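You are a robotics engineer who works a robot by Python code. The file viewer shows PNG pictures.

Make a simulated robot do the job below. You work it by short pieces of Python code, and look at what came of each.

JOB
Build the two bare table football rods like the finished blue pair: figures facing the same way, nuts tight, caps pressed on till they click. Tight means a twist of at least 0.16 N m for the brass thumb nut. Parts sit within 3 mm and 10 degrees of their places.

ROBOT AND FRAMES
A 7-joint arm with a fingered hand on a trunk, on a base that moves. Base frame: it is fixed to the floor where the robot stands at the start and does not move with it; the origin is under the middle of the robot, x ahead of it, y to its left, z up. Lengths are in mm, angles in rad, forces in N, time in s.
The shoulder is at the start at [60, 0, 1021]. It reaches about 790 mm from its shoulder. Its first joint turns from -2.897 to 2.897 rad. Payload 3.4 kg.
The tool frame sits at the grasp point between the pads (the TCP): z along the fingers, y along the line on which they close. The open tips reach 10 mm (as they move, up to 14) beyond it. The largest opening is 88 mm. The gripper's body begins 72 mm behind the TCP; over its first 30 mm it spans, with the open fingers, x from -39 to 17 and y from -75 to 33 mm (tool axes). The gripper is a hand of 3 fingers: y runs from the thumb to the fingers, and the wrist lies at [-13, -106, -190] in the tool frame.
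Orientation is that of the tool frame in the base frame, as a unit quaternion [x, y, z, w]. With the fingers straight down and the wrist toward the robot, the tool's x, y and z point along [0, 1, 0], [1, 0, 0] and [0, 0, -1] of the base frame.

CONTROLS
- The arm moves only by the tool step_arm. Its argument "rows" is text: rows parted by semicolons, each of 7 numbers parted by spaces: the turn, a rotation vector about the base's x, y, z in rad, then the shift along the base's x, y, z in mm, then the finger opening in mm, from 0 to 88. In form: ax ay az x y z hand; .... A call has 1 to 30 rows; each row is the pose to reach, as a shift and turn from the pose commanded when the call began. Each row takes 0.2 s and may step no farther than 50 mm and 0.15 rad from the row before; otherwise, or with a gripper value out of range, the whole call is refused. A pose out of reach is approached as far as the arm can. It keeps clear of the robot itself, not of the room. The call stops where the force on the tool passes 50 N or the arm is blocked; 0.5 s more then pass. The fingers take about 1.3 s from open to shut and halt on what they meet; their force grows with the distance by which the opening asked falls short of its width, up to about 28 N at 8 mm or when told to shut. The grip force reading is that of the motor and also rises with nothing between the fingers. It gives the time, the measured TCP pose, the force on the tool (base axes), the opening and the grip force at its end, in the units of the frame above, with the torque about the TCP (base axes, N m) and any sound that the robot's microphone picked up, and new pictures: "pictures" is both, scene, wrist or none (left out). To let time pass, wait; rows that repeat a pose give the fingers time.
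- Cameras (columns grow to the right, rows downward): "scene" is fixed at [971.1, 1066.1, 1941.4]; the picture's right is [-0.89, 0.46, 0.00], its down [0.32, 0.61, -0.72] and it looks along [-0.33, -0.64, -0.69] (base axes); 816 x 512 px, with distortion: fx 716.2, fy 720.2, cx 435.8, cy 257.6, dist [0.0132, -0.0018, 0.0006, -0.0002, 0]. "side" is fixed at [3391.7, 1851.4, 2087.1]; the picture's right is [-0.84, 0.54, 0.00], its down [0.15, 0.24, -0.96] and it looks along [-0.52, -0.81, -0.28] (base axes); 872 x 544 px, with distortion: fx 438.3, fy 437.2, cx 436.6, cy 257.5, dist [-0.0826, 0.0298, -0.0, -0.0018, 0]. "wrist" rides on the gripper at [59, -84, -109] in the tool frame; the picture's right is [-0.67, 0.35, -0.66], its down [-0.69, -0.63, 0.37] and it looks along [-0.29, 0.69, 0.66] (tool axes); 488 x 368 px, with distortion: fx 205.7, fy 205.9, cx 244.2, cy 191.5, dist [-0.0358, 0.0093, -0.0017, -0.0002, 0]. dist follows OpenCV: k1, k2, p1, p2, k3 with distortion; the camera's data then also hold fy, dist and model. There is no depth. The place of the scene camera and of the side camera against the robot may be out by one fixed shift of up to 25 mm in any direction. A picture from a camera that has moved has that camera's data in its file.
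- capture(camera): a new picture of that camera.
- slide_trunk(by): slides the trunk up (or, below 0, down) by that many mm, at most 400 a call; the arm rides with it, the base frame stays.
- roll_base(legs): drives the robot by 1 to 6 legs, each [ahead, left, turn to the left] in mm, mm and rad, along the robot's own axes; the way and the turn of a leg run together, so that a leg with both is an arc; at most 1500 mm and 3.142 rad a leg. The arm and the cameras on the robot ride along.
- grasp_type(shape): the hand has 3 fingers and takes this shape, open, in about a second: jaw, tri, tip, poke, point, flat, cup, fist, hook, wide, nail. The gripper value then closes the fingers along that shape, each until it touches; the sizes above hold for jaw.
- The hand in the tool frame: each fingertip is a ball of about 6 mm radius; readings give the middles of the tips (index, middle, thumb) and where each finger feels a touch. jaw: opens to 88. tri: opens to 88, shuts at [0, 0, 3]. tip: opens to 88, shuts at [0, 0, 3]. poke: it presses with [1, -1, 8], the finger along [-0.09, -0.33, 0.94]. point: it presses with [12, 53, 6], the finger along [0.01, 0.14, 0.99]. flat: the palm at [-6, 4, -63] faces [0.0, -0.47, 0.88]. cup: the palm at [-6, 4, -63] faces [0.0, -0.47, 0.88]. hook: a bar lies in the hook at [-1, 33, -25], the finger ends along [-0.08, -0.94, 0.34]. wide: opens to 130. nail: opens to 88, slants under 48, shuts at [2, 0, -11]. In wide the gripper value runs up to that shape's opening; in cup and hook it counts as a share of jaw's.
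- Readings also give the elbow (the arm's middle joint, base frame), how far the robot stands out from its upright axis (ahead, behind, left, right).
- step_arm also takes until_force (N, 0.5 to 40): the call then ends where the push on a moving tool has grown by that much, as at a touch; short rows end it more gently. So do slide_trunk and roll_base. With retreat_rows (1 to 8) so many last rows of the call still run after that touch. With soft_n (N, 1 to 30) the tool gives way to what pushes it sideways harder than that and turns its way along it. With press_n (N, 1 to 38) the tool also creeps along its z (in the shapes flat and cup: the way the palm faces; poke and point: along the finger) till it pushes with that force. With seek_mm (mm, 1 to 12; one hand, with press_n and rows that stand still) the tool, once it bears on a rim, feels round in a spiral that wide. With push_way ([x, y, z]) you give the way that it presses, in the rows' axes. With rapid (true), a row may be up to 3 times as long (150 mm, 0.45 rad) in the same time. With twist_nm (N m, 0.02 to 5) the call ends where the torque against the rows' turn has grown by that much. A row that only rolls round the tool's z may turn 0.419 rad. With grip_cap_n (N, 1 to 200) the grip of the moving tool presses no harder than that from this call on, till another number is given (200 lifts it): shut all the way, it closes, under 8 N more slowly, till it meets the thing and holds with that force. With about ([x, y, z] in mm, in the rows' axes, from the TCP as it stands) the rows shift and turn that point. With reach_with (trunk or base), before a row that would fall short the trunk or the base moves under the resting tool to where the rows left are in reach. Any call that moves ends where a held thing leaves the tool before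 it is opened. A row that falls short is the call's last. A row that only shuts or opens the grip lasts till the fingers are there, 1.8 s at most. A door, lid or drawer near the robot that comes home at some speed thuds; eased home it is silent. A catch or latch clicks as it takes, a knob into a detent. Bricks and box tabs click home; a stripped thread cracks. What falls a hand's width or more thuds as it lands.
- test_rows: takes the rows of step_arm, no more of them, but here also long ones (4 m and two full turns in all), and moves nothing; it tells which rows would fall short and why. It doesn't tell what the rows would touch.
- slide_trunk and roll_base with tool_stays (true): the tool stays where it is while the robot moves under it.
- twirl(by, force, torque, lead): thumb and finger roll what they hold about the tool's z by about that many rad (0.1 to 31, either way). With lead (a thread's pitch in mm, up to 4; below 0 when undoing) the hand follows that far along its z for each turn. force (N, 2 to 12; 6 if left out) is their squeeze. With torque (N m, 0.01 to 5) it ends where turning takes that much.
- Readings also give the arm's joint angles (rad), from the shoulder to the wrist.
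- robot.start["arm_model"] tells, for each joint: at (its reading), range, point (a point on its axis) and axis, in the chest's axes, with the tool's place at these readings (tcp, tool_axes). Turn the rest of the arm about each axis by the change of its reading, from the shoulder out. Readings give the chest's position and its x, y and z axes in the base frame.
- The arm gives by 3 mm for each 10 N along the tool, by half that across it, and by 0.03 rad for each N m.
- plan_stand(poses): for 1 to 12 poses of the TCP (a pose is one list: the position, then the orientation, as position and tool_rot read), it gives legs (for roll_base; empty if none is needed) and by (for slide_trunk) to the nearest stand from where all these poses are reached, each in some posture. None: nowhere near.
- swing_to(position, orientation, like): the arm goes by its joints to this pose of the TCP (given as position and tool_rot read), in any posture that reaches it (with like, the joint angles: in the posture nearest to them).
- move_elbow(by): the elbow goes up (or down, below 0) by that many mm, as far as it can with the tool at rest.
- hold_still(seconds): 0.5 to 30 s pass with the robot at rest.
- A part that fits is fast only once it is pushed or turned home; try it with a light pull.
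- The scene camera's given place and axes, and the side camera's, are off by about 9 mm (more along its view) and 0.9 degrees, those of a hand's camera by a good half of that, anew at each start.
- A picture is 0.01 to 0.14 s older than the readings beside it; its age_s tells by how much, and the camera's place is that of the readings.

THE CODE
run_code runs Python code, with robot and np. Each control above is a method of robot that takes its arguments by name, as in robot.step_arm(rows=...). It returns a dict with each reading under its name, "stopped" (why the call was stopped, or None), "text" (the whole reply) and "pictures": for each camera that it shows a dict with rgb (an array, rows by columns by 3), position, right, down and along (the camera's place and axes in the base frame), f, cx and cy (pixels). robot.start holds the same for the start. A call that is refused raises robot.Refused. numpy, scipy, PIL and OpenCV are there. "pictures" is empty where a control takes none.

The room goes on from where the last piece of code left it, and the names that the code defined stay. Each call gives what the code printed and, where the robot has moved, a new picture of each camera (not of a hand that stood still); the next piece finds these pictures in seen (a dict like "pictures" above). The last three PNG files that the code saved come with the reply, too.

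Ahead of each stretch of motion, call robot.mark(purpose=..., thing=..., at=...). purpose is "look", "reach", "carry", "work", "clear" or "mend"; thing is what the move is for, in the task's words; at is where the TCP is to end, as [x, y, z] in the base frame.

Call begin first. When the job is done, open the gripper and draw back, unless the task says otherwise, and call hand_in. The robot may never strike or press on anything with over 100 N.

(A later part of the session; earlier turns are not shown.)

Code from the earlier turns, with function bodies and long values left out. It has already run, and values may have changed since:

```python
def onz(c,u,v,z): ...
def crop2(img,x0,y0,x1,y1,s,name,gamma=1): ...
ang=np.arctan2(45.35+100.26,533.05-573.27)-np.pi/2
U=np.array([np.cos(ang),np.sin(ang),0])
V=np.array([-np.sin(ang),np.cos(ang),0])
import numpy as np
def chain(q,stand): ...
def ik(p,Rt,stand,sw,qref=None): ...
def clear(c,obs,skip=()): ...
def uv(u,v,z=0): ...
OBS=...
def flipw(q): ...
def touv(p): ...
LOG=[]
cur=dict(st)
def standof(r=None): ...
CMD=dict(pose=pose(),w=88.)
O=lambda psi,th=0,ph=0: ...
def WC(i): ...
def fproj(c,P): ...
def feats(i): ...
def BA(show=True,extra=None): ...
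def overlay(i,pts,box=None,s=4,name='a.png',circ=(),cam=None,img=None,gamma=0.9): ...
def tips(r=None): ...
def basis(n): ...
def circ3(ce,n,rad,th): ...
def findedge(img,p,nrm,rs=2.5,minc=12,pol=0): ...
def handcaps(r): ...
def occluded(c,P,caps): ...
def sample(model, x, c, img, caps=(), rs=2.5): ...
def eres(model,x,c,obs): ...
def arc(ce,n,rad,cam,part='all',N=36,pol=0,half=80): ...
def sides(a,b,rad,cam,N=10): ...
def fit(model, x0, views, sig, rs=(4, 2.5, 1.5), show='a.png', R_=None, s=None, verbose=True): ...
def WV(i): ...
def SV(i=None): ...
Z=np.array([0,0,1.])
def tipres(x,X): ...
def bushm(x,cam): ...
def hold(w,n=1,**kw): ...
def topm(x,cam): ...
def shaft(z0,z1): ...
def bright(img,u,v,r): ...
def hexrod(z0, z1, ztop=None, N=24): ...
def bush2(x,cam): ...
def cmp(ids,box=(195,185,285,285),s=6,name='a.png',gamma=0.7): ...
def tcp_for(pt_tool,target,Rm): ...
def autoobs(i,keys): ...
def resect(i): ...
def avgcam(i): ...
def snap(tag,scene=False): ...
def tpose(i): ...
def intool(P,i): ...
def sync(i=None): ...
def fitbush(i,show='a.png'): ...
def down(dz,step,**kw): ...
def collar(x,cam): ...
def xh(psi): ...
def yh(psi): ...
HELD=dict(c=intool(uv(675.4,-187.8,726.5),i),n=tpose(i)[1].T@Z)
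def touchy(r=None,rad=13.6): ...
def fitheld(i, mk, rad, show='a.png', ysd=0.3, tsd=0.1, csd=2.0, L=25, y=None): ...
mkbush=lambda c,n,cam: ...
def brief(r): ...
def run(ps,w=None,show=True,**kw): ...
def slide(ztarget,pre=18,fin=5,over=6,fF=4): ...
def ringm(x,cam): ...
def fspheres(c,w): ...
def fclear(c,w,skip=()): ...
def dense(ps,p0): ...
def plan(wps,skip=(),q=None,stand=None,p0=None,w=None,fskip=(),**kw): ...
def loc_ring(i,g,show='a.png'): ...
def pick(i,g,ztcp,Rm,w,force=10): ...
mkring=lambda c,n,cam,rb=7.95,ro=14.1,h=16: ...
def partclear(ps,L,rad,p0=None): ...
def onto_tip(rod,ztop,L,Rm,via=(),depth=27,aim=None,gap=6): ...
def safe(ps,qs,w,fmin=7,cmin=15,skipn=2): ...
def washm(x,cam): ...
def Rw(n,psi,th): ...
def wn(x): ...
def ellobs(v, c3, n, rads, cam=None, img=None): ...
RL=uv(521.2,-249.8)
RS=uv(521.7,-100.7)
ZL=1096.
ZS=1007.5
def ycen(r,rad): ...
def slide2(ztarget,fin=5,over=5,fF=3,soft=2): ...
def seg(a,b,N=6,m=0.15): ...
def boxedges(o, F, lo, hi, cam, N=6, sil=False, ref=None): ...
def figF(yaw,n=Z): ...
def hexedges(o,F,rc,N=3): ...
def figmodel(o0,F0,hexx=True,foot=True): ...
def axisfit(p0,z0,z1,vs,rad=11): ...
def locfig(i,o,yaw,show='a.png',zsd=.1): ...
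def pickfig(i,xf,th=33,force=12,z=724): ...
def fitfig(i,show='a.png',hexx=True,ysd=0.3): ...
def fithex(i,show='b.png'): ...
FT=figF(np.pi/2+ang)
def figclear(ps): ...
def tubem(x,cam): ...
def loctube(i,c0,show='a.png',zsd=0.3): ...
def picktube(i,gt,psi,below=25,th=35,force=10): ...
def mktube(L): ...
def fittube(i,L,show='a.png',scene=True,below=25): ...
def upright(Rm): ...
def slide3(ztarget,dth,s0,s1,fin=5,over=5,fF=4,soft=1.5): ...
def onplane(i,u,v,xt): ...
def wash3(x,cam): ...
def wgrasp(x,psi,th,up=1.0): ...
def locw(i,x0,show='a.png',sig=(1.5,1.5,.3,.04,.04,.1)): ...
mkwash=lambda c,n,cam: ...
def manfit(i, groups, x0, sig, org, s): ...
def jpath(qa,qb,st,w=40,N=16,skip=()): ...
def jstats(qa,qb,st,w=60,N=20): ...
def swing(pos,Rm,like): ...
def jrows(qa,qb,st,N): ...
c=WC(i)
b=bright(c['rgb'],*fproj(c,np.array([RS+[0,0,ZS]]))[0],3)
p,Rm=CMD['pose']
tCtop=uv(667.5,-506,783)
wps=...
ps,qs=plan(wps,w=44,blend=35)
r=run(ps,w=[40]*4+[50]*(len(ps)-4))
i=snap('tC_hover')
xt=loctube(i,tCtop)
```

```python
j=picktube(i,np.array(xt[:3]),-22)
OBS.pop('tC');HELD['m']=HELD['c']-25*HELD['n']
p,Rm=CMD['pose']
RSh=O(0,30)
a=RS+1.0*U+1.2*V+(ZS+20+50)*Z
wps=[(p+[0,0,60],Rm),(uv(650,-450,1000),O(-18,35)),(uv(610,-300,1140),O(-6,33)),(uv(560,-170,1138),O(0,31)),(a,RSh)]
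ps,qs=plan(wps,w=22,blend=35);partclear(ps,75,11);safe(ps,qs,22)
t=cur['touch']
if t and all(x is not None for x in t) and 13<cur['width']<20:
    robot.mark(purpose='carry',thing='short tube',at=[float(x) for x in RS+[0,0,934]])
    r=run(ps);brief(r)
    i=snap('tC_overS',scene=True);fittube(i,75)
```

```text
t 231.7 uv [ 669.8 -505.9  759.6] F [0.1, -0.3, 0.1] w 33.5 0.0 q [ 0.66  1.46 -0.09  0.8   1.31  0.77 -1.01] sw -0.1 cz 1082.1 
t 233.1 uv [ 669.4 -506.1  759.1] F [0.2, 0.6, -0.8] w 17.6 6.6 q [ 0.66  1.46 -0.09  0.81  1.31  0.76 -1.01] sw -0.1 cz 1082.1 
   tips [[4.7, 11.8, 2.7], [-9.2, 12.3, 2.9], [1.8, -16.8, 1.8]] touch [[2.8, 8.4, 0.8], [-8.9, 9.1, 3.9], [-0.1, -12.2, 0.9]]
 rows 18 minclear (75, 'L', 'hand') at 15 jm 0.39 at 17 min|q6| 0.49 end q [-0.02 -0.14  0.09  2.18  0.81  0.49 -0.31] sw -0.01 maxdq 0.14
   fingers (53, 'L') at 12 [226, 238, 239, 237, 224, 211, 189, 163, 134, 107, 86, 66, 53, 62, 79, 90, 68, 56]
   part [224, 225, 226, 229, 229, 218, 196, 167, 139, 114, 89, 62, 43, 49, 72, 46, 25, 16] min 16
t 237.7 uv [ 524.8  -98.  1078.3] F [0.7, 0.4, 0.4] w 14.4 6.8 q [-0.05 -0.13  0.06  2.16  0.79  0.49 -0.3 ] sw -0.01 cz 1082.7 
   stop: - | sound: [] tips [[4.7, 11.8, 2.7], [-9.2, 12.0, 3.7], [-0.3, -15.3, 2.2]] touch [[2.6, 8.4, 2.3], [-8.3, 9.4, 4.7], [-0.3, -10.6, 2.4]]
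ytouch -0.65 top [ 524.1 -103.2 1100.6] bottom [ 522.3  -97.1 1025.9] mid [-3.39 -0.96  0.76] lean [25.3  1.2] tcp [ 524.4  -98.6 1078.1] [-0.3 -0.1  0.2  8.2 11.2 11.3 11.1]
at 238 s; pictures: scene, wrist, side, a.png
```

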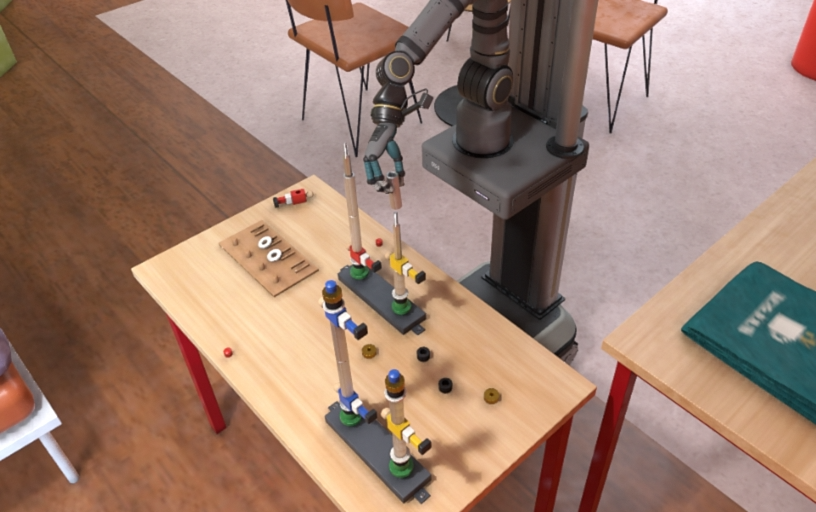

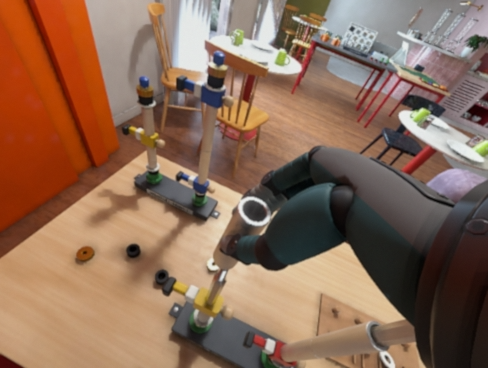

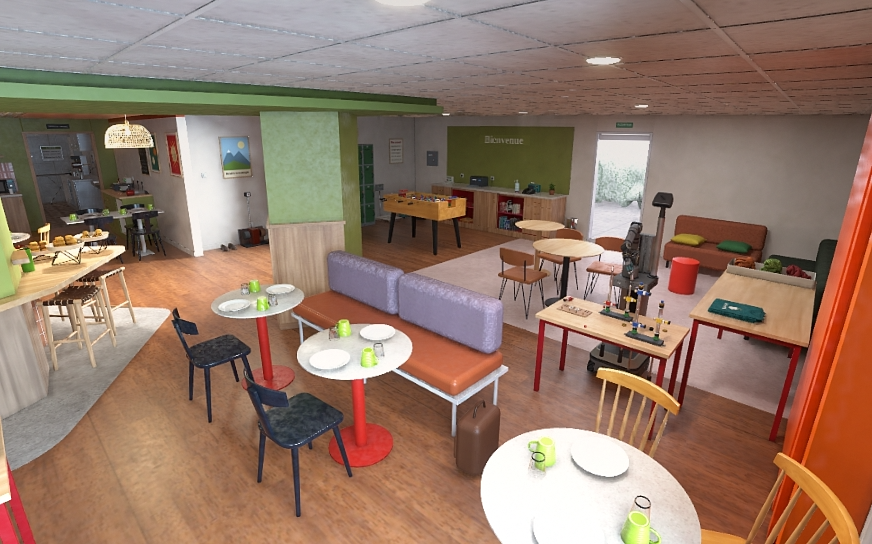

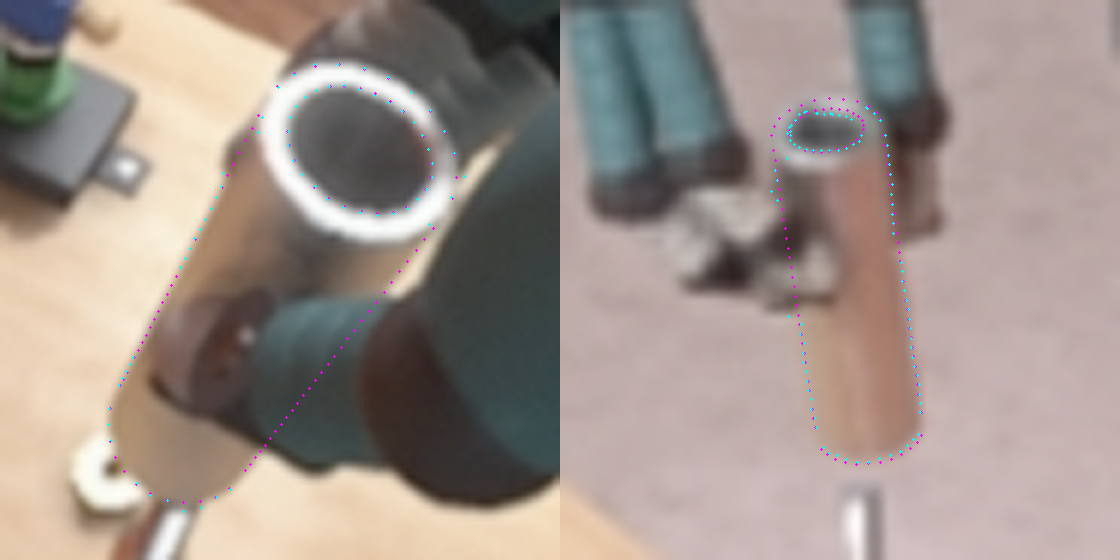

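```python
sync(i);Rm=upright(O(0,25.5))
r=onto_tip(RS,ZS,75,Rm,depth=24);brief(r)
if not r['stopped'] and np.linalg.norm(r['force'])<3:
    r=down(26,6.5,until_force=6,soft_n=1.5);brief(r)
    if not r['stopped']:
        r=slide3(936,5,5,45);brief(r)
i=snap('tC_seat',scene=True);fittube(i,75)
```

```text
rows 5 minclear (71, 'L', 'wrist') at 4 jm 0.32 at 4 min|q6| 0.33 end q [-0.09 -0.08  0.07  2.24  0.85  0.33 -0.42] sw -0.01 maxdq 0.07
t 239.3 uv [ 522.4  -97.8 1035.2] F [0.2, -1.1, -1.7] w 14.3 6.4 q [-0.09 -0.08  0.08  2.25  0.84  0.33 -0.4 ] sw -0.01 cz 1082.7 
   stop: - | sound: [] tips [[4.7, 11.8, 2.7], [-9.2, 12.0, 3.7], [-0.3, -15.3, 2.2]] touch [[3.4, 8.6, 1.9], [-8.0, 9.0, 4.3], [0.3, -11.1, 2.0]]
t 240.8 uv [ 523.1  -99.4 1009.3] F [-1.1, 0.1, -0.9] w 14.3 7.3 q [-0.11 -0.02  0.05  2.28  1.08  0.27 -0.65] sw -0.0 cz 1082.7 
   stop: - | sound: [] tips [[4.7, 11.8, 2.7], [-9.2, 12.0, 3.7], [-0.3, -15.3, 2.2]] touch [[2.4, 7.8, 2.2], [-8.1, 8.5, 3.7], [0.0, -11.2, 2.4]]
lean [np.float64(26.5), np.float64(29.8), np.float64(30.3), np.float64(30.3)]
 rows 4 minclear (11, 'S', 'hand') at 3 jm 0.22 at 3 min|q6| 0.27 end q [-0.1   0.19  0.02  2.34  2.01  0.37 -1.61] sw 0.0 maxdq 0.43
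t 242.2 uv [523.2 -98.9 941.1] F [0.0, 2.0, -0.2] w 16.2 7.0 q [-0.1   0.19  0.02  2.34  2.01  0.37 -1.61] sw 0.0 cz 1082.7 
t 243.4 uv [523.1 -98.  933.2] F [0.2, 1.9, -0.7] w 16.7 9.1 q [-0.11  0.21  0.01  2.34  2.07  0.38 -1.68] sw 0.0 cz 1082.6 | STOP stopped in row 3: the force on the tool changed by as much as was asked; the commanded pos
   stop: stopped in row 3: the force on the tool  | sound: [] tips [[4.6, 10.8, 3.5], [-9.4, 12.1, 3.5], [1.2, -16.0, 1.8]] touch [[3.3, 8.1, 1.7], [-8.3, 9.2, 3.9], [-0.7, -11.3, 1.5]]
ytouch -1.06 top [ 522.  -101.6  958.5] bottom [ 521.7 -101.2  883.5] mid [-2.72 -1.09 -0.83] lean [29.7  1.7] tcp [523.  -98.7 934.2] [-0.5 -0.1  0.3  8.1 11.2 11.3 11.2]
at 243 s; pictures: scene, wrist, side, a.png
```

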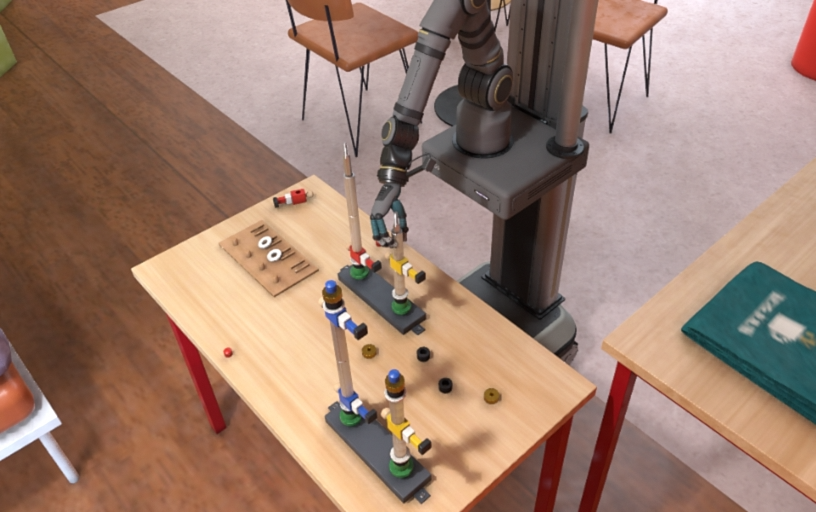

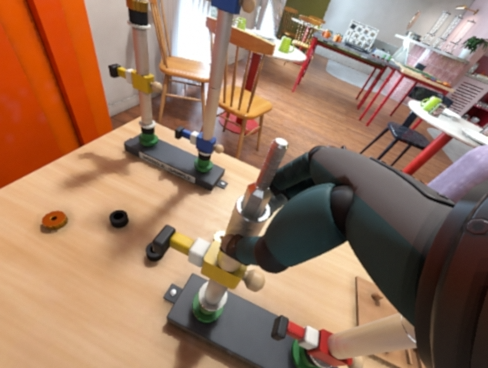

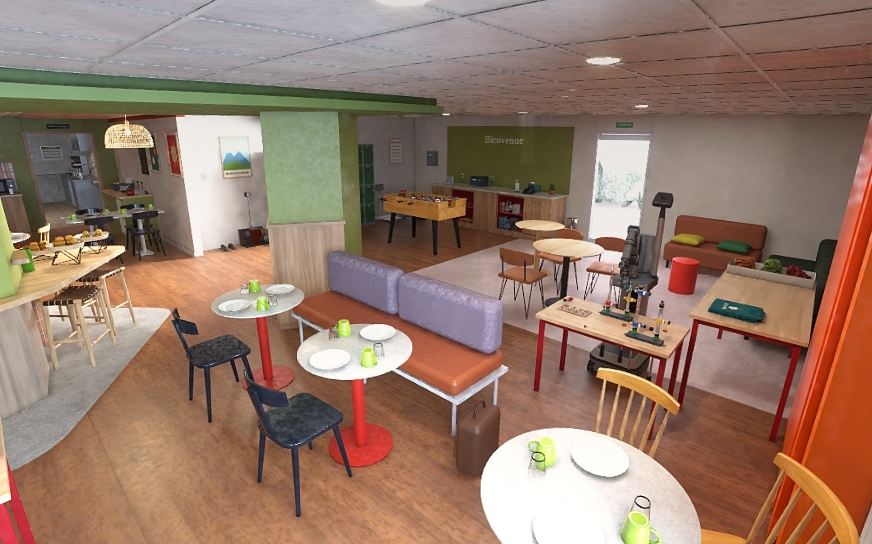

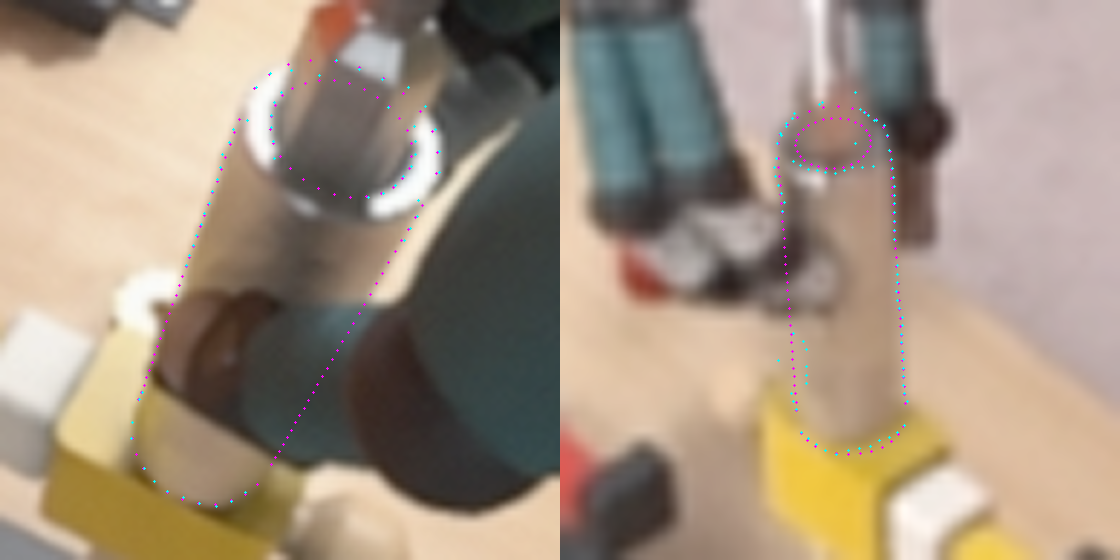

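```python
OBS['Stube2']=(RS+[0,0,885],RS+[0,0,950],11)
st=standof();r2=uv(446.7,-602,724)
for sw in (-0.6,-0.3,0,0.3,0.6):
    for z in (778,724):
        q=ik(np.r_[r2[:2],z],O(-115,34),st,sw)
        if q is not None:print(sw,z,q.round(2),flipw(q)[4:].round(2),clear(chain(q,st),OBS)[:3])
for z in (1140,1042):
    q=ik(np.r_[RL[:2],z],O(0,34),st,0);print(z,q.round(2))
p,Rm=CMD['pose']
ex=[(p-30*V+34*Z-3*U,O(0,28)),(uv(524,-140,1060),O(0,26))]
for mids in ([(530,-190,1135,-12,28),(520,-330,1140,-50,30),(480,-500,1000,-95,33)],[(530,-190,1135,-20,25),(500,-330,1140,-70,25),(460,-520,1000,-110,33)],[(540,-190,1135,-5,28),(540,-330,1135,-25,30),(490,-520,980,-75,33)]):
    ps,qs=plan(ex+[(uv(*m[:3]),O(*m[3:])) for m in mids]+[(np.r_[r2[:2],778],O(-115,34))],w=50,blend=35)
    print(np.array(qs)[::3].round(2))
```

```text
-0.6 778 [ 0.09  1.07 -0.63  1.98 -2.55  0.33 -1.84] [ 0.59 -0.33  1.31] (105, 'L', 'fore')
-0.6 724 [ 0.16  1.23 -0.54  1.86 -2.48  0.4  -1.85] [ 0.66 -0.4   1.29] (94, 'L', 'fore')
-0.3 778 [ 0.37  0.94 -0.34  1.98 -2.33  0.48 -2.28] [ 0.82 -0.48  0.86] (152, 'L', 'fore')
-0.3 724 [ 0.42  1.13 -0.28  1.86 -2.36  0.55 -2.22] [ 0.78 -0.55  0.92] (141, 'L', 'fore')
0 778 [ 0.7   0.9   0.    1.98 -2.28  0.65 -2.57] [ 0.87 -0.65  0.57] (198, 'Ltube', 'fore')
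0 724 [ 0.7   1.09  0.    1.86 -2.34  0.7  -2.48] [ 0.8  -0.7   0.66] (192, 'L', 'fore')
0.3 778 [ 1.03  0.94  0.34  1.98 -2.3   0.83 -2.8 ] [ 0.84 -0.83  0.35] (198, 'Ltube', 'wrist')
0.3 724 [ 0.99  1.13  0.28  1.86 -2.39  0.86 -2.71] [ 0.75 -0.86  0.44] (192, 'Lfig1', 'wrist')
0.6 778 [ 1.32  1.07  0.63  1.98 -2.37  0.99 -3.  ] [ 0.77 -0.99  0.14] (198, 'Ltube', 'wrist')
0.6 724 [ 1.24  1.23  0.54  1.86 -2.47  1.   -2.91] [ 0.67 -1.    0.23] (192, 'Lfig1', 'wrist')
1140 [ 0.42 -0.1   0.    1.95  0.89  1.   -0.61]
1042 [ 0.42  0.03  0.    2.15  1.1   0.82 -0.95]
 rows 24 minclear (26, 'S', 'hand') at 0 jm -0.12 at 23 min|q6| 0.01 end q [ 2.98 -1.28  2.26  1.98 -0.09 -0.25  2.25] sw -0.95 maxdq 0.47
   fingers (13, 'Stube2') at 0 [15, 25, 37, 66, 61, 49, 37, 38, 37, 45, 59, 73, 95, 119, 145, 169, 192, 213, 230, 247, 254, 264, 266, 268]
[[-0.06  0.15  0.02  2.34  1.81  0.36 -1.45]
 [ 0.01 -0.14  0.    2.19  0.76  0.52 -0.38]
 [ 0.19 -0.28  0.03  2.11  0.47  0.61  0.08]
 [ 0.41 -0.34  0.11  2.15  0.26  0.54  0.45]
 [ 0.72 -0.31  0.29  2.27  0.02  0.35  0.88]
 [ 1.67 -0.24  1.11  2.33 -0.53  0.15  1.7 ]
 [ 2.62 -0.63  1.95  2.29 -0.42 -0.12  2.01]
 [ 2.92 -1.13  2.21  2.09 -0.17 -0.26  2.2 ]]
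 rows 25 minclear (27, 'S', 'hand') at 0 jm -0.02 at 24 min|q6| 0.07 end q [ 2.89 -1.41  2.15  1.98 -0.46 -0.29  2.76] sw -1.13 maxdq 0.48
   fingers (13, 'Stube2') at 0 [15, 25, 39, 66, 59, 51, 41, 31, 33, 39, 41, 49, 60, 78, 105, 137, 170, 201, 224, 239, 254, 262, 267, 267, 268]
[[-0.05  0.15  0.02  2.34  1.8   0.36 -1.44]
 [ 0.01 -0.15  0.02  2.19  0.72  0.5  -0.33]
 [ 0.25 -0.31  0.2   2.11  0.26  0.59  0.38]
 [ 0.51 -0.4   0.36  2.16  0.02  0.61  0.83]
 [ 0.79 -0.43  0.54  2.16 -0.17  0.67  1.23]
 [ 1.25 -0.35  0.82  2.3  -0.48  0.45  1.75]
 [ 2.41 -0.41  1.8   2.27 -0.87  0.24  2.46]
 [ 2.76 -1.06  2.06  2.17 -0.65 -0.2   2.68]
 [ 2.89 -1.41  2.15  1.98 -0.46 -0.29  2.76]]
 rows 22 minclear (27, 'S', 'hand') at 0 jm -0.59 at 21 min|q6| 0.13 end q [-0.04  1.17 -0.77  1.98  3.45  0.27 -1.42] sw -0.78 maxdq 0.64
   fingers (13, 'Stube2') at 0 [15, 25, 39, 67, 65, 51, 31, 38, 63, 83, 107, 132, 157, 181, 206, 228, 243, 255, 258, 265, 267, 268]
[[-0.05  0.15  0.02  2.34  1.8   0.36 -1.44]
 [ 0.02 -0.13 -0.01  2.16  0.77  0.54 -0.4 ]
 [ 0.16 -0.17 -0.12  2.01  0.65  0.72 -0.25]
 [ 0.28 -0.14 -0.25  2.07  0.68  0.58 -0.23]
 [ 0.31 -0.05 -0.35  2.23  0.94  0.26 -0.35]
 [ 0.14  0.22 -0.63  2.26  2.48  0.18 -1.58]
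 [-0.04  0.8  -0.79  2.18  3.12  0.36 -1.55]
 [-0.04  1.17 -0.77  1.98  3.45  0.27 -1.42]]
at 243 s; pictures: none, as the robot has not moved
```

```python
ps,qs=plan(ex+[(uv(535,-185,1132),O(-3,26)),(uv(520,-300,1135),O(-10,28))],w=50,blend=35)
qa=qs[-1];qb=flipw(ik(np.r_[r2[:2],775],O(-115,34),st,0.0));print(qa.round(2),qb.round(2),jstats(qa,qb,st))
jpath(qa,qb,st,56,N=9)
qa2=flipw(ik(np.r_[r2[:2],790],O(-115,34),st,0.0))
for tgt in [(521,-250,1160),(521,-280,1160),(510,-310,1150)]:
    qb2=ik(uv(*tgt),O(0,34),st,0);print(tgt,jstats(qa2,qb2,st,22))
jpath(qa2,ik(uv(521,-250,1160),O(0,34),st,0),st,22,N=9)
```

```text
rows 10 minclear (25, 'S', 'hand') at 0 jm 0.22 at 0 min|q6| 0.36 end q [ 0.21 -0.14 -0.26  1.97  0.72  0.87 -0.48] sw 0.04 maxdq 0.44
   fingers (13, 'Stube2') at 0 [14, 24, 33, 62, 66, 60, 42, 35, 46, 55]
[ 0.21 -0.14 -0.26  1.97  0.72  0.87 -0.48] [ 0.7   0.91  0.    1.97  0.86 -0.66  0.58] (522, 92, 97, 51, np.float64(1.53))
   0.0 [ 520. -300. 1135.] z [ 0.08  0.46 -0.88] (113, 'L', 'hand') (56, 'L')
   0.12 [ 551. -341. 1092.] z [ 0.16  0.46 -0.87] (112, 'L', 'hand') (63, 'L')
   0.25 [ 570. -386. 1045.] z [ 0.25  0.43 -0.87] (97, 'L', 'cam') (102, 'L')
   0.38 [ 577. -432.  997.] z [ 0.34  0.37 -0.86] (105, 'L', 'cam') (140, 'Ltube')
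   0.5 [ 572. -477.  948.] z [ 0.41  0.28 -0.86] (138, 'L', 'cam') (179, 'Ltube')
   0.62 [ 554. -518.  900.] z [ 0.47  0.18 -0.86] (170, 'Ltube', 'cam') (215, 'Ltube')
   0.75 [ 527. -554.  854.] z [ 0.51  0.05 -0.86] (178, 'L', 'fore') (234, 'Lfig1')
   0.88 [ 490. -582.  812.] z [ 0.52 -0.09 -0.85] (188, 'L', 'fore') (254, 'plate2')
   1.0 [ 447. -602.  775.] z [ 0.51 -0.24 -0.83] (198, 'Ltube', 'fore') (264, 'plate2')
(521, -250, 1160) (570, 104, 97, 33, np.float64(1.68))
(521, -280, 1160) (548, 99, 114, 52, np.float64(1.75))
(510, -310, 1150) (514, 90, 129, 66, np.float64(1.8))
   0.0 [ 447. -602.  790.] z [ 0.51 -0.24 -0.83] (198, 'Ltube', 'wrist') (282, 'plate2')
   0.12 [ 494. -576.  822.] z [ 0.54 -0.06 -0.84] (189, 'Ltube', 'wrist') (263, 'Lfig1')
   0.25 [ 534. -541.  862.] z [ 0.54  0.11 -0.84] (179, 'Ltube', 'wrist') (241, 'Lfig1')
   0.38 [ 565. -499.  908.] z [ 0.5   0.27 -0.82] (167, 'Ltube', 'cam') (214, 'Ltube')
   0.5 [ 584. -451.  959.] z [ 0.43  0.4  -0.81] (130, 'L', 'cam') (174, 'Ltube')
   0.62 [ 590. -399. 1011.] z [ 0.34  0.5  -0.79] (102, 'L', 'cam') (130, 'Ltube')
   0.75 [ 581. -347. 1064.] z [ 0.23  0.57 -0.79] (103, 'L', 'cam') (84, 'L')
   0.88 [ 557. -296. 1114.] z [ 0.11  0.58 -0.81] (98, 'L', 'hand') (36, 'L')
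   1.0 [ 521. -250. 1160.] z [ 0.    0.56 -0.83] (109, 'L', 'hand') (49, 'L')
at 243 s; pictures: none, as the robot has not moved
```

```python
safe(ps,qs,44)
robot.mark(purpose='clear',thing='short tube',at=[float(x) for x in ex[0][0]])
r=hold(38)
robot.mark(purpose='reach',thing='red figure',at=[float(x) for x in r2])
r=run(ps,w=[38,40,44]+[58]*(len(ps)-3))
try:
    r=swing(np.r_[r2[:2],772],O(-115,34),qb)
    i=snap('r2_hover',scene=True)
    xf=locfig(i,uv(446.7,-602,731),np.radians(-25)+ang)
except robot.Refused as e:print('refused',e)
```

```text
t 244.8 uv [522.9 -98.  933.8] F [-0.2, 0.5, -1.0] w 37.7 0.0 q [-0.11  0.21  0.01  2.34  2.06  0.38 -1.67] sw 0.0 cz 1082.7 
t 247.3 uv [ 519.6 -300.6 1135.6] F [0.1, 0.8, 0.0] w 56.4 0.1 q [ 0.2  -0.14 -0.26  1.97  0.72  0.87 -0.48] sw 0.05 cz 1082.7 
t 250.0 stop None uv [ 446.8 -602.8  771.9] F [-0.8, -0.5, -0.2] w 56.4 0.0 q [ 0.68  0.92 -0.02  1.97  0.85 -0.65  0.6 ] sw -0.01 cz 1081.9
[ 446.2 -601.9  731. ] -24.6 [-16.3  19.9  11.2  30.    7.6  57.6  67.3   4.4  10.2 -24.7  -4.9] tcp [ 445.6 -602.7  771.9]
at 250 s; pictures: scene, wrist, side, a.png
```

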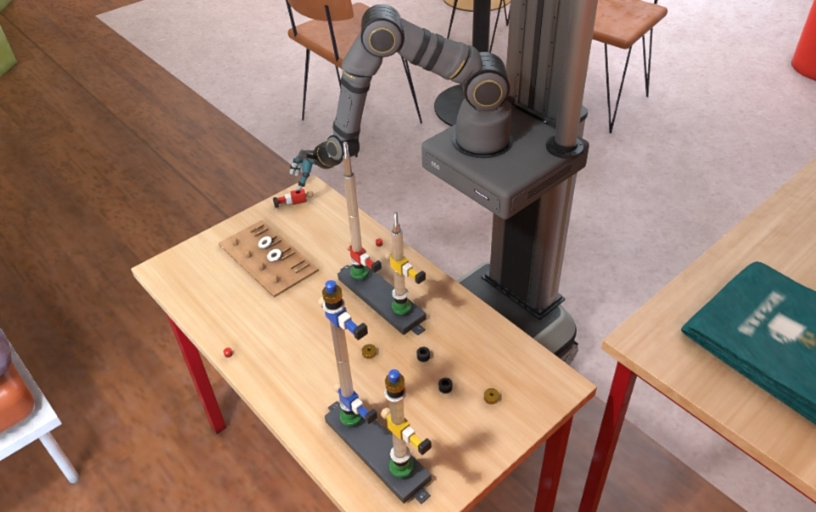

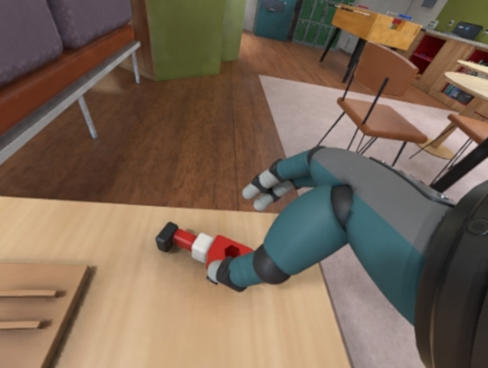

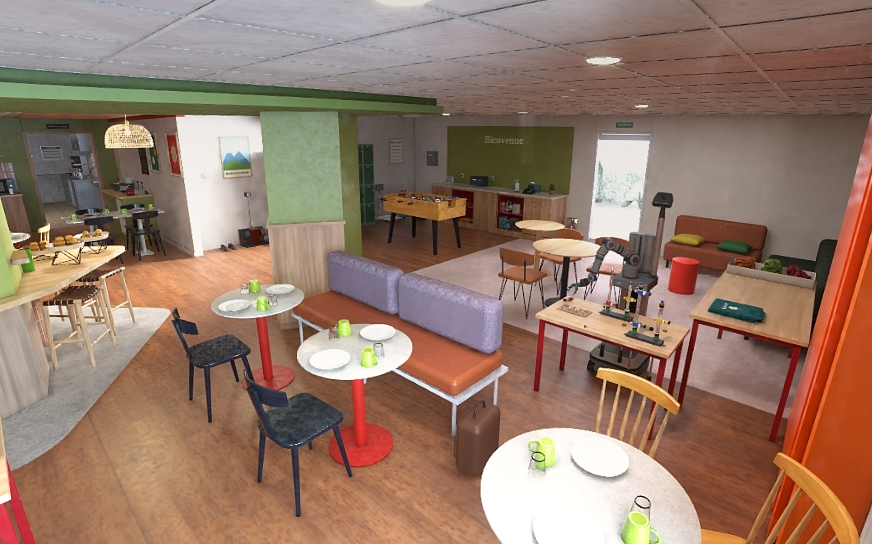

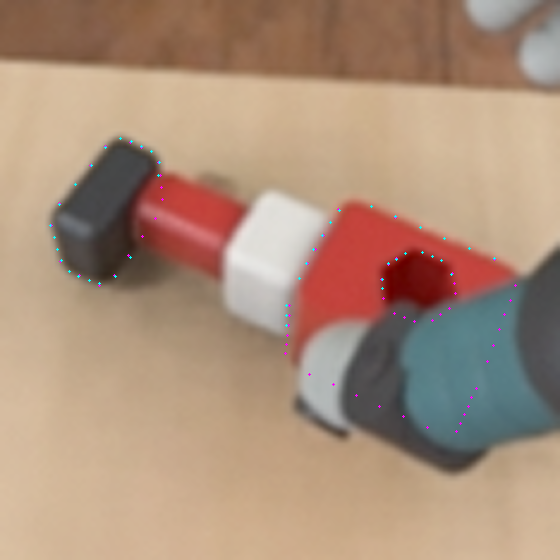

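```python
j=pickfig(i,xf,th=32)
fitfig(j)
st=standof();p,Rm=CMD['pose'];Rf=FT@HELD['F'].T
psL,qsL=plan([(p+[0,0,60],Rm)],w=22,vmax=28)
def figcl(c):
    F=c['R']@HELD['F'];o=c['p']+c['R']@HELD['c'];pts=np.array([o+F@[x,0,-15] for x in np.linspace(-26,58,9)]);best=999
    for k,(a,b,rad) in OBS.items():
        t=np.clip((pts-a)@(b-a)/((b-a)@(b-a)),0,1);best=min(best,(np.linalg.norm(pts-a-np.outer(t,b-a),axis=1)-rad-19).min())
    return round(best)
for off in [(0,0,65),(0,0,85),(0,-30,85),(-20,-30,80),(-20,-60,70)]:
    aL=tcp_for(HELD['c'],RL+off[0]*U+off[1]*V+(ZL+off[2])*Z,Rf);qL=ik(aL,Rf,st,0)
    print(off,jstats(qsL[-1],qL,st,22),min(figcl(chain(qsL[-1]+(qL-qsL[-1])*s,st)) for s in np.linspace(0,1,30)))
```

```text
t 251.4 uv [ 449.2 -602.6  724.7] F [-0.9, -0.5, 1.0] w 35.2 0.0 q [ 0.68  1.08 -0.02  1.85  0.86 -0.66  0.6 ] sw -0.02 cz 1081.9 
t 253.0 uv [ 449.2 -602.5  724.7] F [0.1, -1.1, -0.8] w 18.1 11.6 q [ 0.68  1.08 -0.02  1.85  0.86 -0.66  0.6 ] sw -0.02 cz 1081.9 
   tips [[5.5, 14.2, 3.3], [-9.3, 14.9, 3.4], [0.0, -16.7, 1.9]] touch [[5.0, 11.2, 2.7], [-9.1, 9.7, 2.8], [0.9, -12.2, 2.0]]
ytouch -0.88 top [ 447.9 -602.4  729.9] bottom [ 448.  -601.1  699.9] yaw -26.6 tool [ 2.54 -0.89 -5.01] lean [33.1  2.4] tcp [ 448.  -603.4  724.3]
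 rows 4 minclear (190, 'L', 'fore') at 0 jm 0.59 at 3 min|q6| 0.6 end q [ 0.66  0.86 -0.04  1.98  0.93 -0.6   0.51] sw -0.04 maxdq 0.08
   fingers (264, 'plate2') at 0 [266, 273, 278, 281]
(0, 0, 65) (571, 102, 94, 30, np.float64(1.62)) 12
(0, 0, 85) (592, 110, 105, 44, np.float64(1.66)) 28
(0, -30, 85) (569, 105, 121, 62, np.float64(1.72)) 31
(-20, -30, 80) (561, 102, 121, 59, np.float64(1.74)) 16
(-20, -60, 70) (529, 94, 133, 74, np.float64(1.78)) 17
at 253 s; pictures: scene, wrist, side, a.png
```

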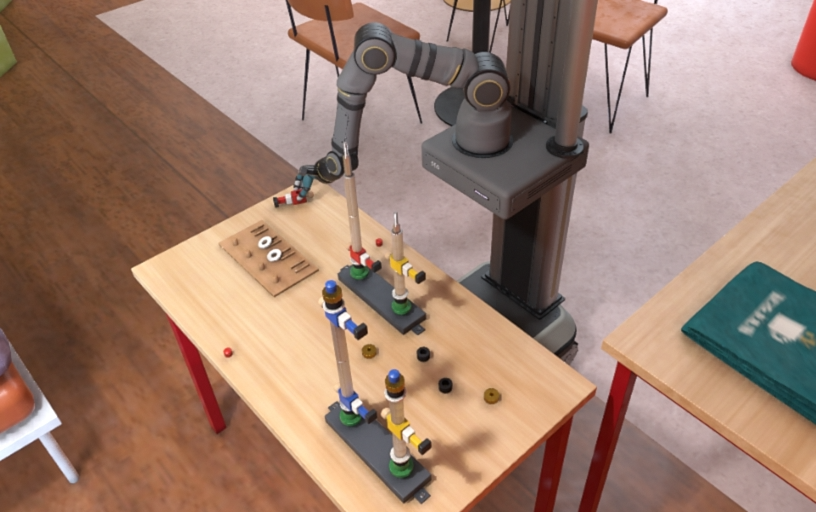

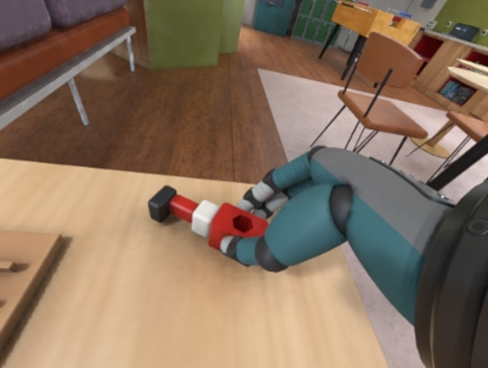

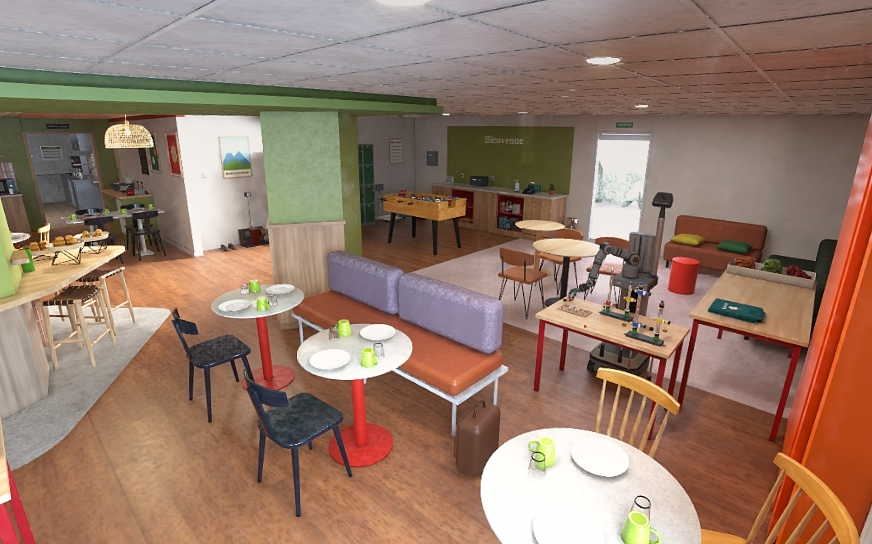

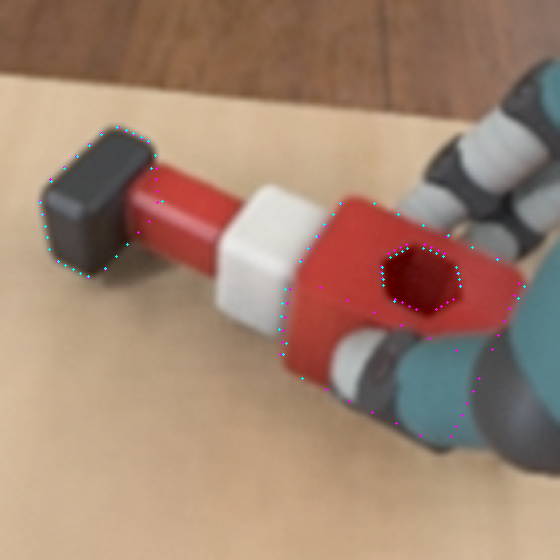

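```python
off=(8,-12,98)
aL=tcp_for(HELD['c'],RL+off[0]*U+off[1]*V+(ZL+off[2])*Z,Rf);qL=ik(aL,Rf,st,0)
print(off,jstats(qsL[-1],qL,st,22),min(figcl(chain(qsL[-1]+(qL-qsL[-1])*s,st)) for s in np.linspace(0,1,30)))
robot.mark(purpose='carry',thing='red figure',at=[float(x) for x in RL+[0,0,1043]])
r=run(psL)
try:
    r=swing(aL,Rf,qL);brief(r)
    i=snap('r2_overL',scene=True);fitfig(i);fitfig(i);fitfig(i)
except robot.Refused as e:print('refused',e)
```

```text
(8, -12, 98) (598, 113, 118, 62, np.float64(1.7)) 44
t 254.3 uv [ 448.2 -601.7  783.9] F [0.0, -0.6, 0.3] w 18.0 11.8 q [ 0.65  0.87 -0.05  1.97  0.95 -0.6   0.51] sw -0.04 cz 1081.9 
refused it found no way there; nothing moved
at 254 s; pictures: scene, wrist, side
```

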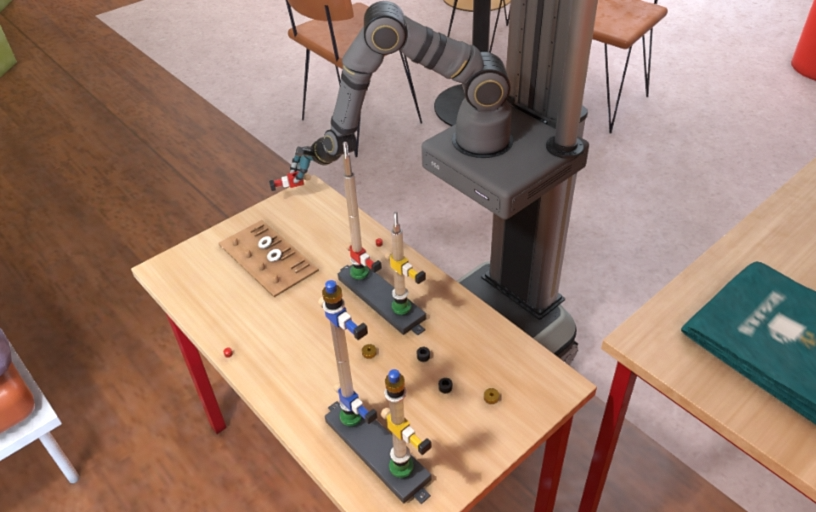

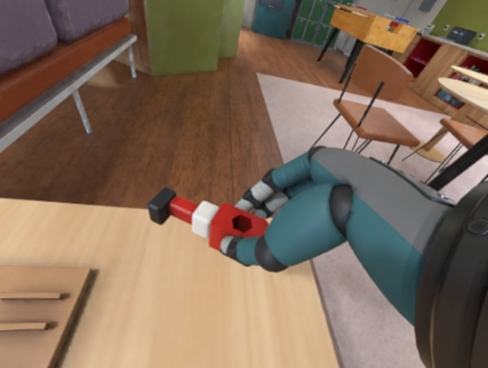

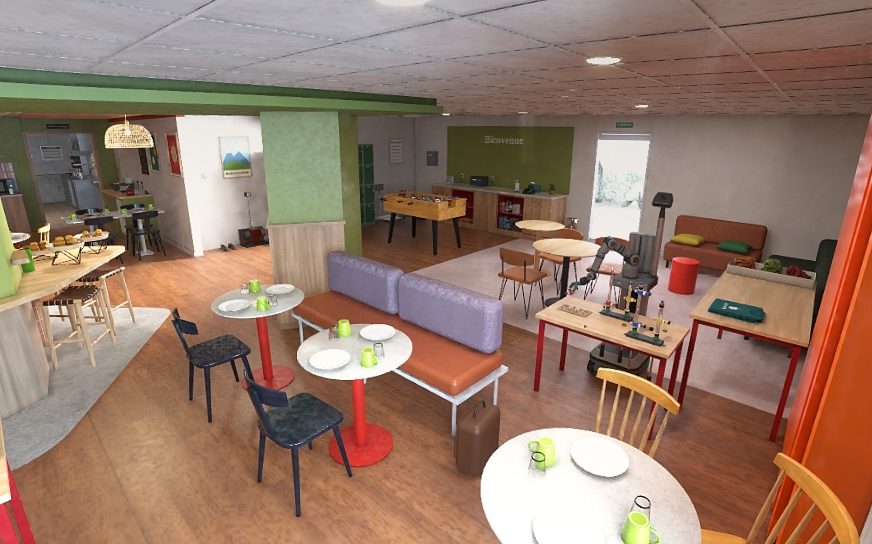

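```python
qa=np.array(cur['joint angles'])
for off in [(8,-12,115),(10,-50,105),(10,-90,90),(10,-130,70),(10,-160,40)]:
    aL=tcp_for(HELD['c'],RL+off[0]*U+off[1]*V+(ZL+off[2])*Z,Rf);qL=ik(aL,Rf,st,0)
    fc=min(figcl(chain(qa+(qL-qa)*s,st)) for s in np.linspace(0,1,30));print(off,jstats(qa,qL,st,22),fc)
    if fc<35:continue
    try:
        r=swing(aL,Rf,qL);brief(r)
        i=snap('r2_overL',scene=True);fitfig(i);fitfig(i);fitfig(i);break
    except robot.Refused as e:print('refused',e)
```

```text
(8, -12, 115) (618, 121, 127, 75, np.float64(1.74)) 58
t 257.2 stop None uv [ 529.9 -260.5 1207. ] F [0.9, -0.8, 0.0] w 17.8 11.8 q [ 0.54 -0.08  0.09  1.73  0.84  1.15 -0.51] sw -0.01 cz 1081.1
   stop: - | sound: [] tips [[5.5, 14.2, 3.3], [-9.3, 14.9, 3.4], [0.0, -16.7, 1.9]] touch [[5.2, 10.8, 2.6], [-8.9, 11.5, 3.1], [0.4, -12.2, 2.0]]
ytouch -0.52 top [ 529.3 -261.3 1211.3] bottom [ 530.9 -262.2 1181.4] yaw 92.1 tool [ 2.5  -0.54 -3.99] lean [34.7 -0.6] tcp [ 530.  -261.3 1206.6]
ytouch -0.52 top [ 529.3 -261.3 1211.2] bottom [ 531.4 -262.1 1181.3] yaw 92.3 tool [ 2.45 -0.53 -3.88] lean [34.6 -1.4] tcp [ 530.  -261.3 1206.6]
ytouch -0.52 top [ 529.3 -261.3 1211.2] bottom [ 531.5 -262.1 1181.3] yaw 92.4 tool [ 2.43 -0.53 -3.85] lean [34.5 -1.7] tcp [ 530.  -261.3 1206.6]
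at 257 s; pictures: scene, wrist, side, a.png
```

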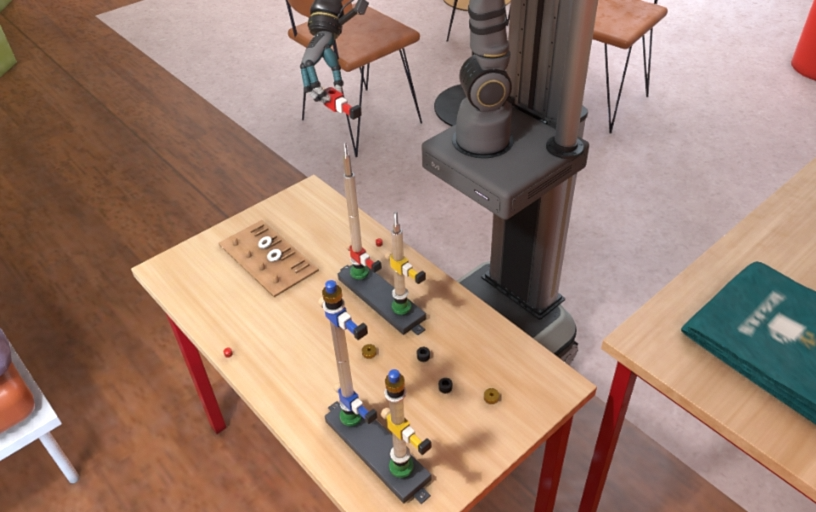

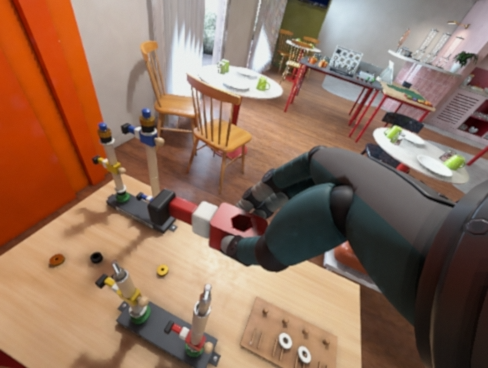

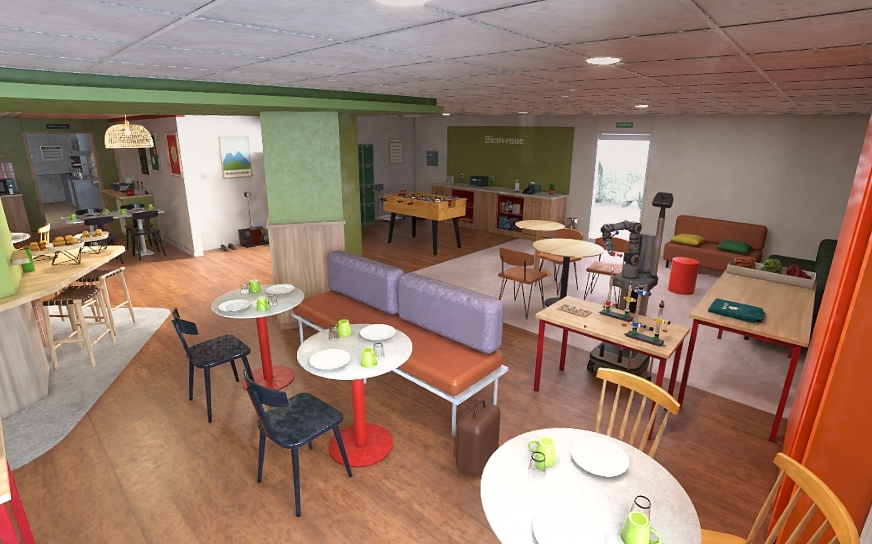

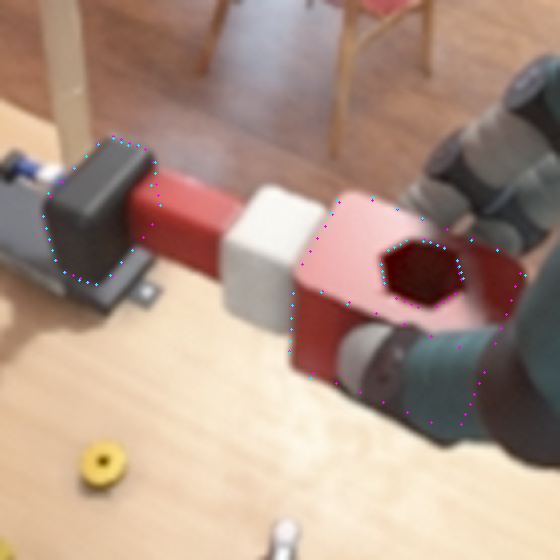

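```python
sync(i);Rm=FT@HELD['F'].T
r=onto_tip(RL,ZL,30,Rm,depth=25);brief(r)
i=snap('r2_ontip',scene=True);fitfig(i);fitfig(i)
c=WC(i);b=bright(c['rgb'],*fproj(c,np.array([RL+[0,0,ZL]]))[0],3);print(b,fproj(c,np.array([RL+[0,0,ZL]])),touv(onz(c,b[0],b[1],ZL)))
```

```text
rows 7 minclear (52, 'L', 'hand') at 6 jm 0.53 at 6 min|q6| 0.93 end q [ 0.52 -0.05  0.1   2.04  0.94  0.93 -0.7 ] sw -0.01 maxdq 0.08
t 259.2 uv [ 520.4 -247.9 1096.3] F [0.3, -0.3, -0.3] w 17.9 12.4 q [ 0.51 -0.05  0.09  2.04  0.95  0.93 -0.7 ] sw -0.01 cz 1081.1 
   stop: - | sound: [] tips [[5.5, 14.2, 3.3], [-9.3, 14.9, 3.4], [0.0, -16.7, 1.9]] touch [[5.6, 11.1, 3.0], [-9.5, 11.3, 3.2], [0.0, -12.3, 2.4]]
ytouch -0.55 top [ 520.2 -249.1 1101.7] bottom [ 519.4 -249.2 1071.7] yaw 89.6 tool [ 2.69 -0.56 -4.21] lean [35.  -0.1] tcp [ 520.7 -248.9 1096.6]
ytouch -0.55 top [ 520.2 -249.2 1101.7] bottom [ 519.2 -249.2 1071.7] yaw 89.5 tool [ 2.72 -0.56 -4.28] lean [35.1  0.4] tcp [ 520.7 -248.9 1096.6]
[242.30878253 226.39242565] [[241.42620749 225.4683185 ]] [ 520.7 -250.7 1096. ]
at 259 s; pictures: scene, wrist, side, a.png
```

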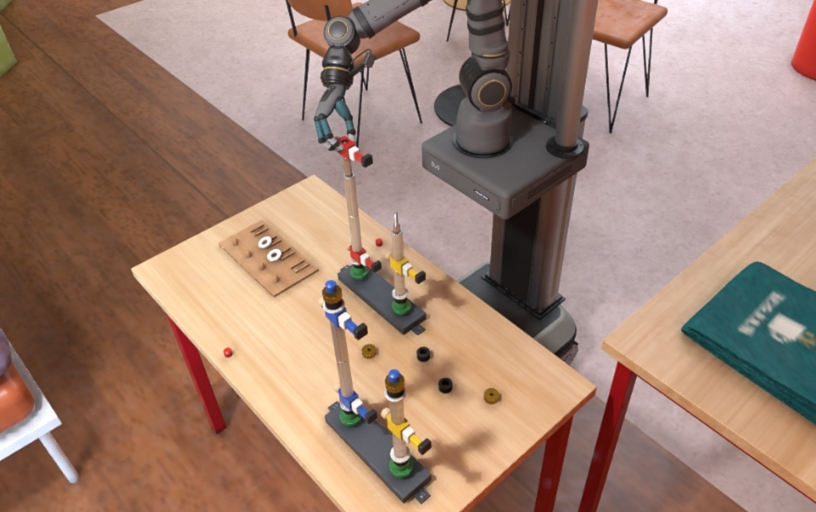

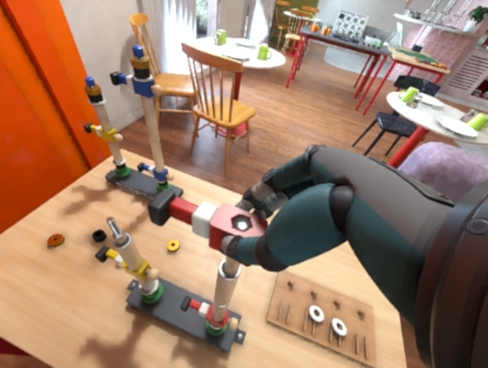

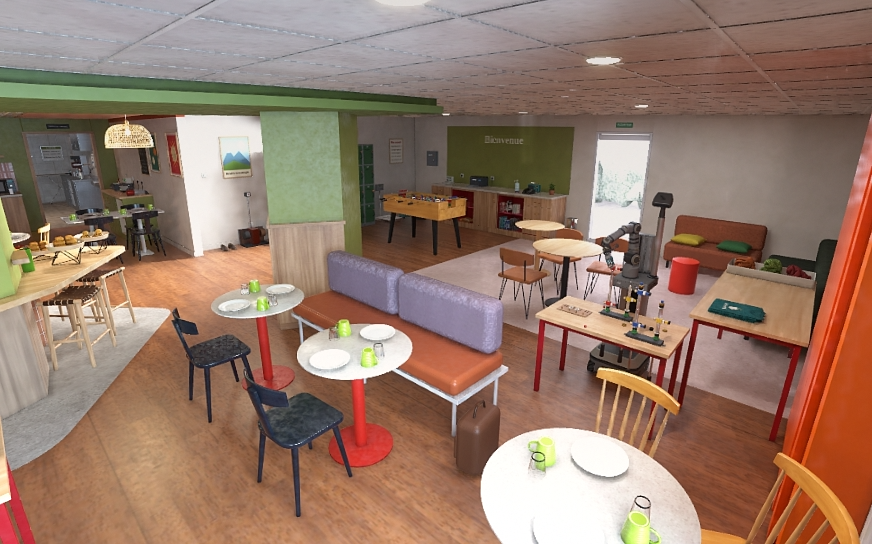

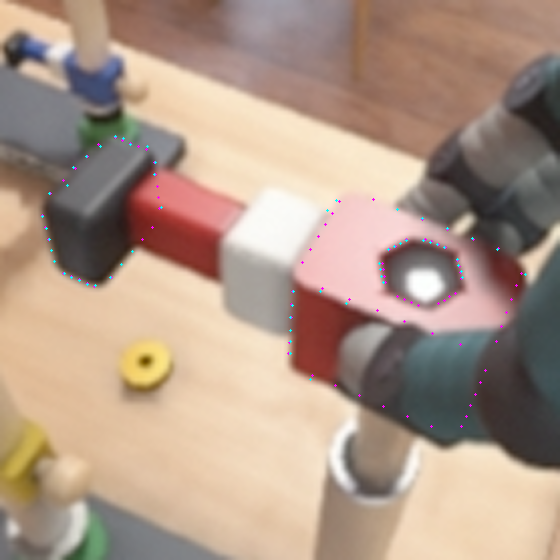

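```python
p,Rm=CMD['pose']
ps=[(p+1.2*U-0.8*V-d*Z,Rm) for d in (4,9,14,20,27,35,43,49,53,57,60)]
r=run(ps,until_force=5,soft_n=1.5);brief(r)
i=snap('r2_seat',scene=True)
crop2(LOG[i]['s']['rgb'],300,110,400,210,7,'a.png')
```

```text
t 262.3 uv [ 521.5 -250.3 1043.2] F [0.0, -0.5, 1.4] w 17.7 12.0 q [ 0.5   0.04  0.08  2.13  1.06  0.83 -0.89] sw 0.0 cz 1081.0 | STOP stopped in row 11: the force on the tool changed by as much as was asked; the commanded po
   stop: stopped in row 11: the force on the tool | sound: [] tips [[5.0, 13.2, 2.8], [-9.3, 14.9, 3.4], [0.0, -16.7, 1.9]] touch [[5.5, 10.2, 3.6], [-8.6, 10.8, 3.5], [-0.4, -12.7, 1.6]]
at 262 s; pictures: scene, wrist, side, a.png
```

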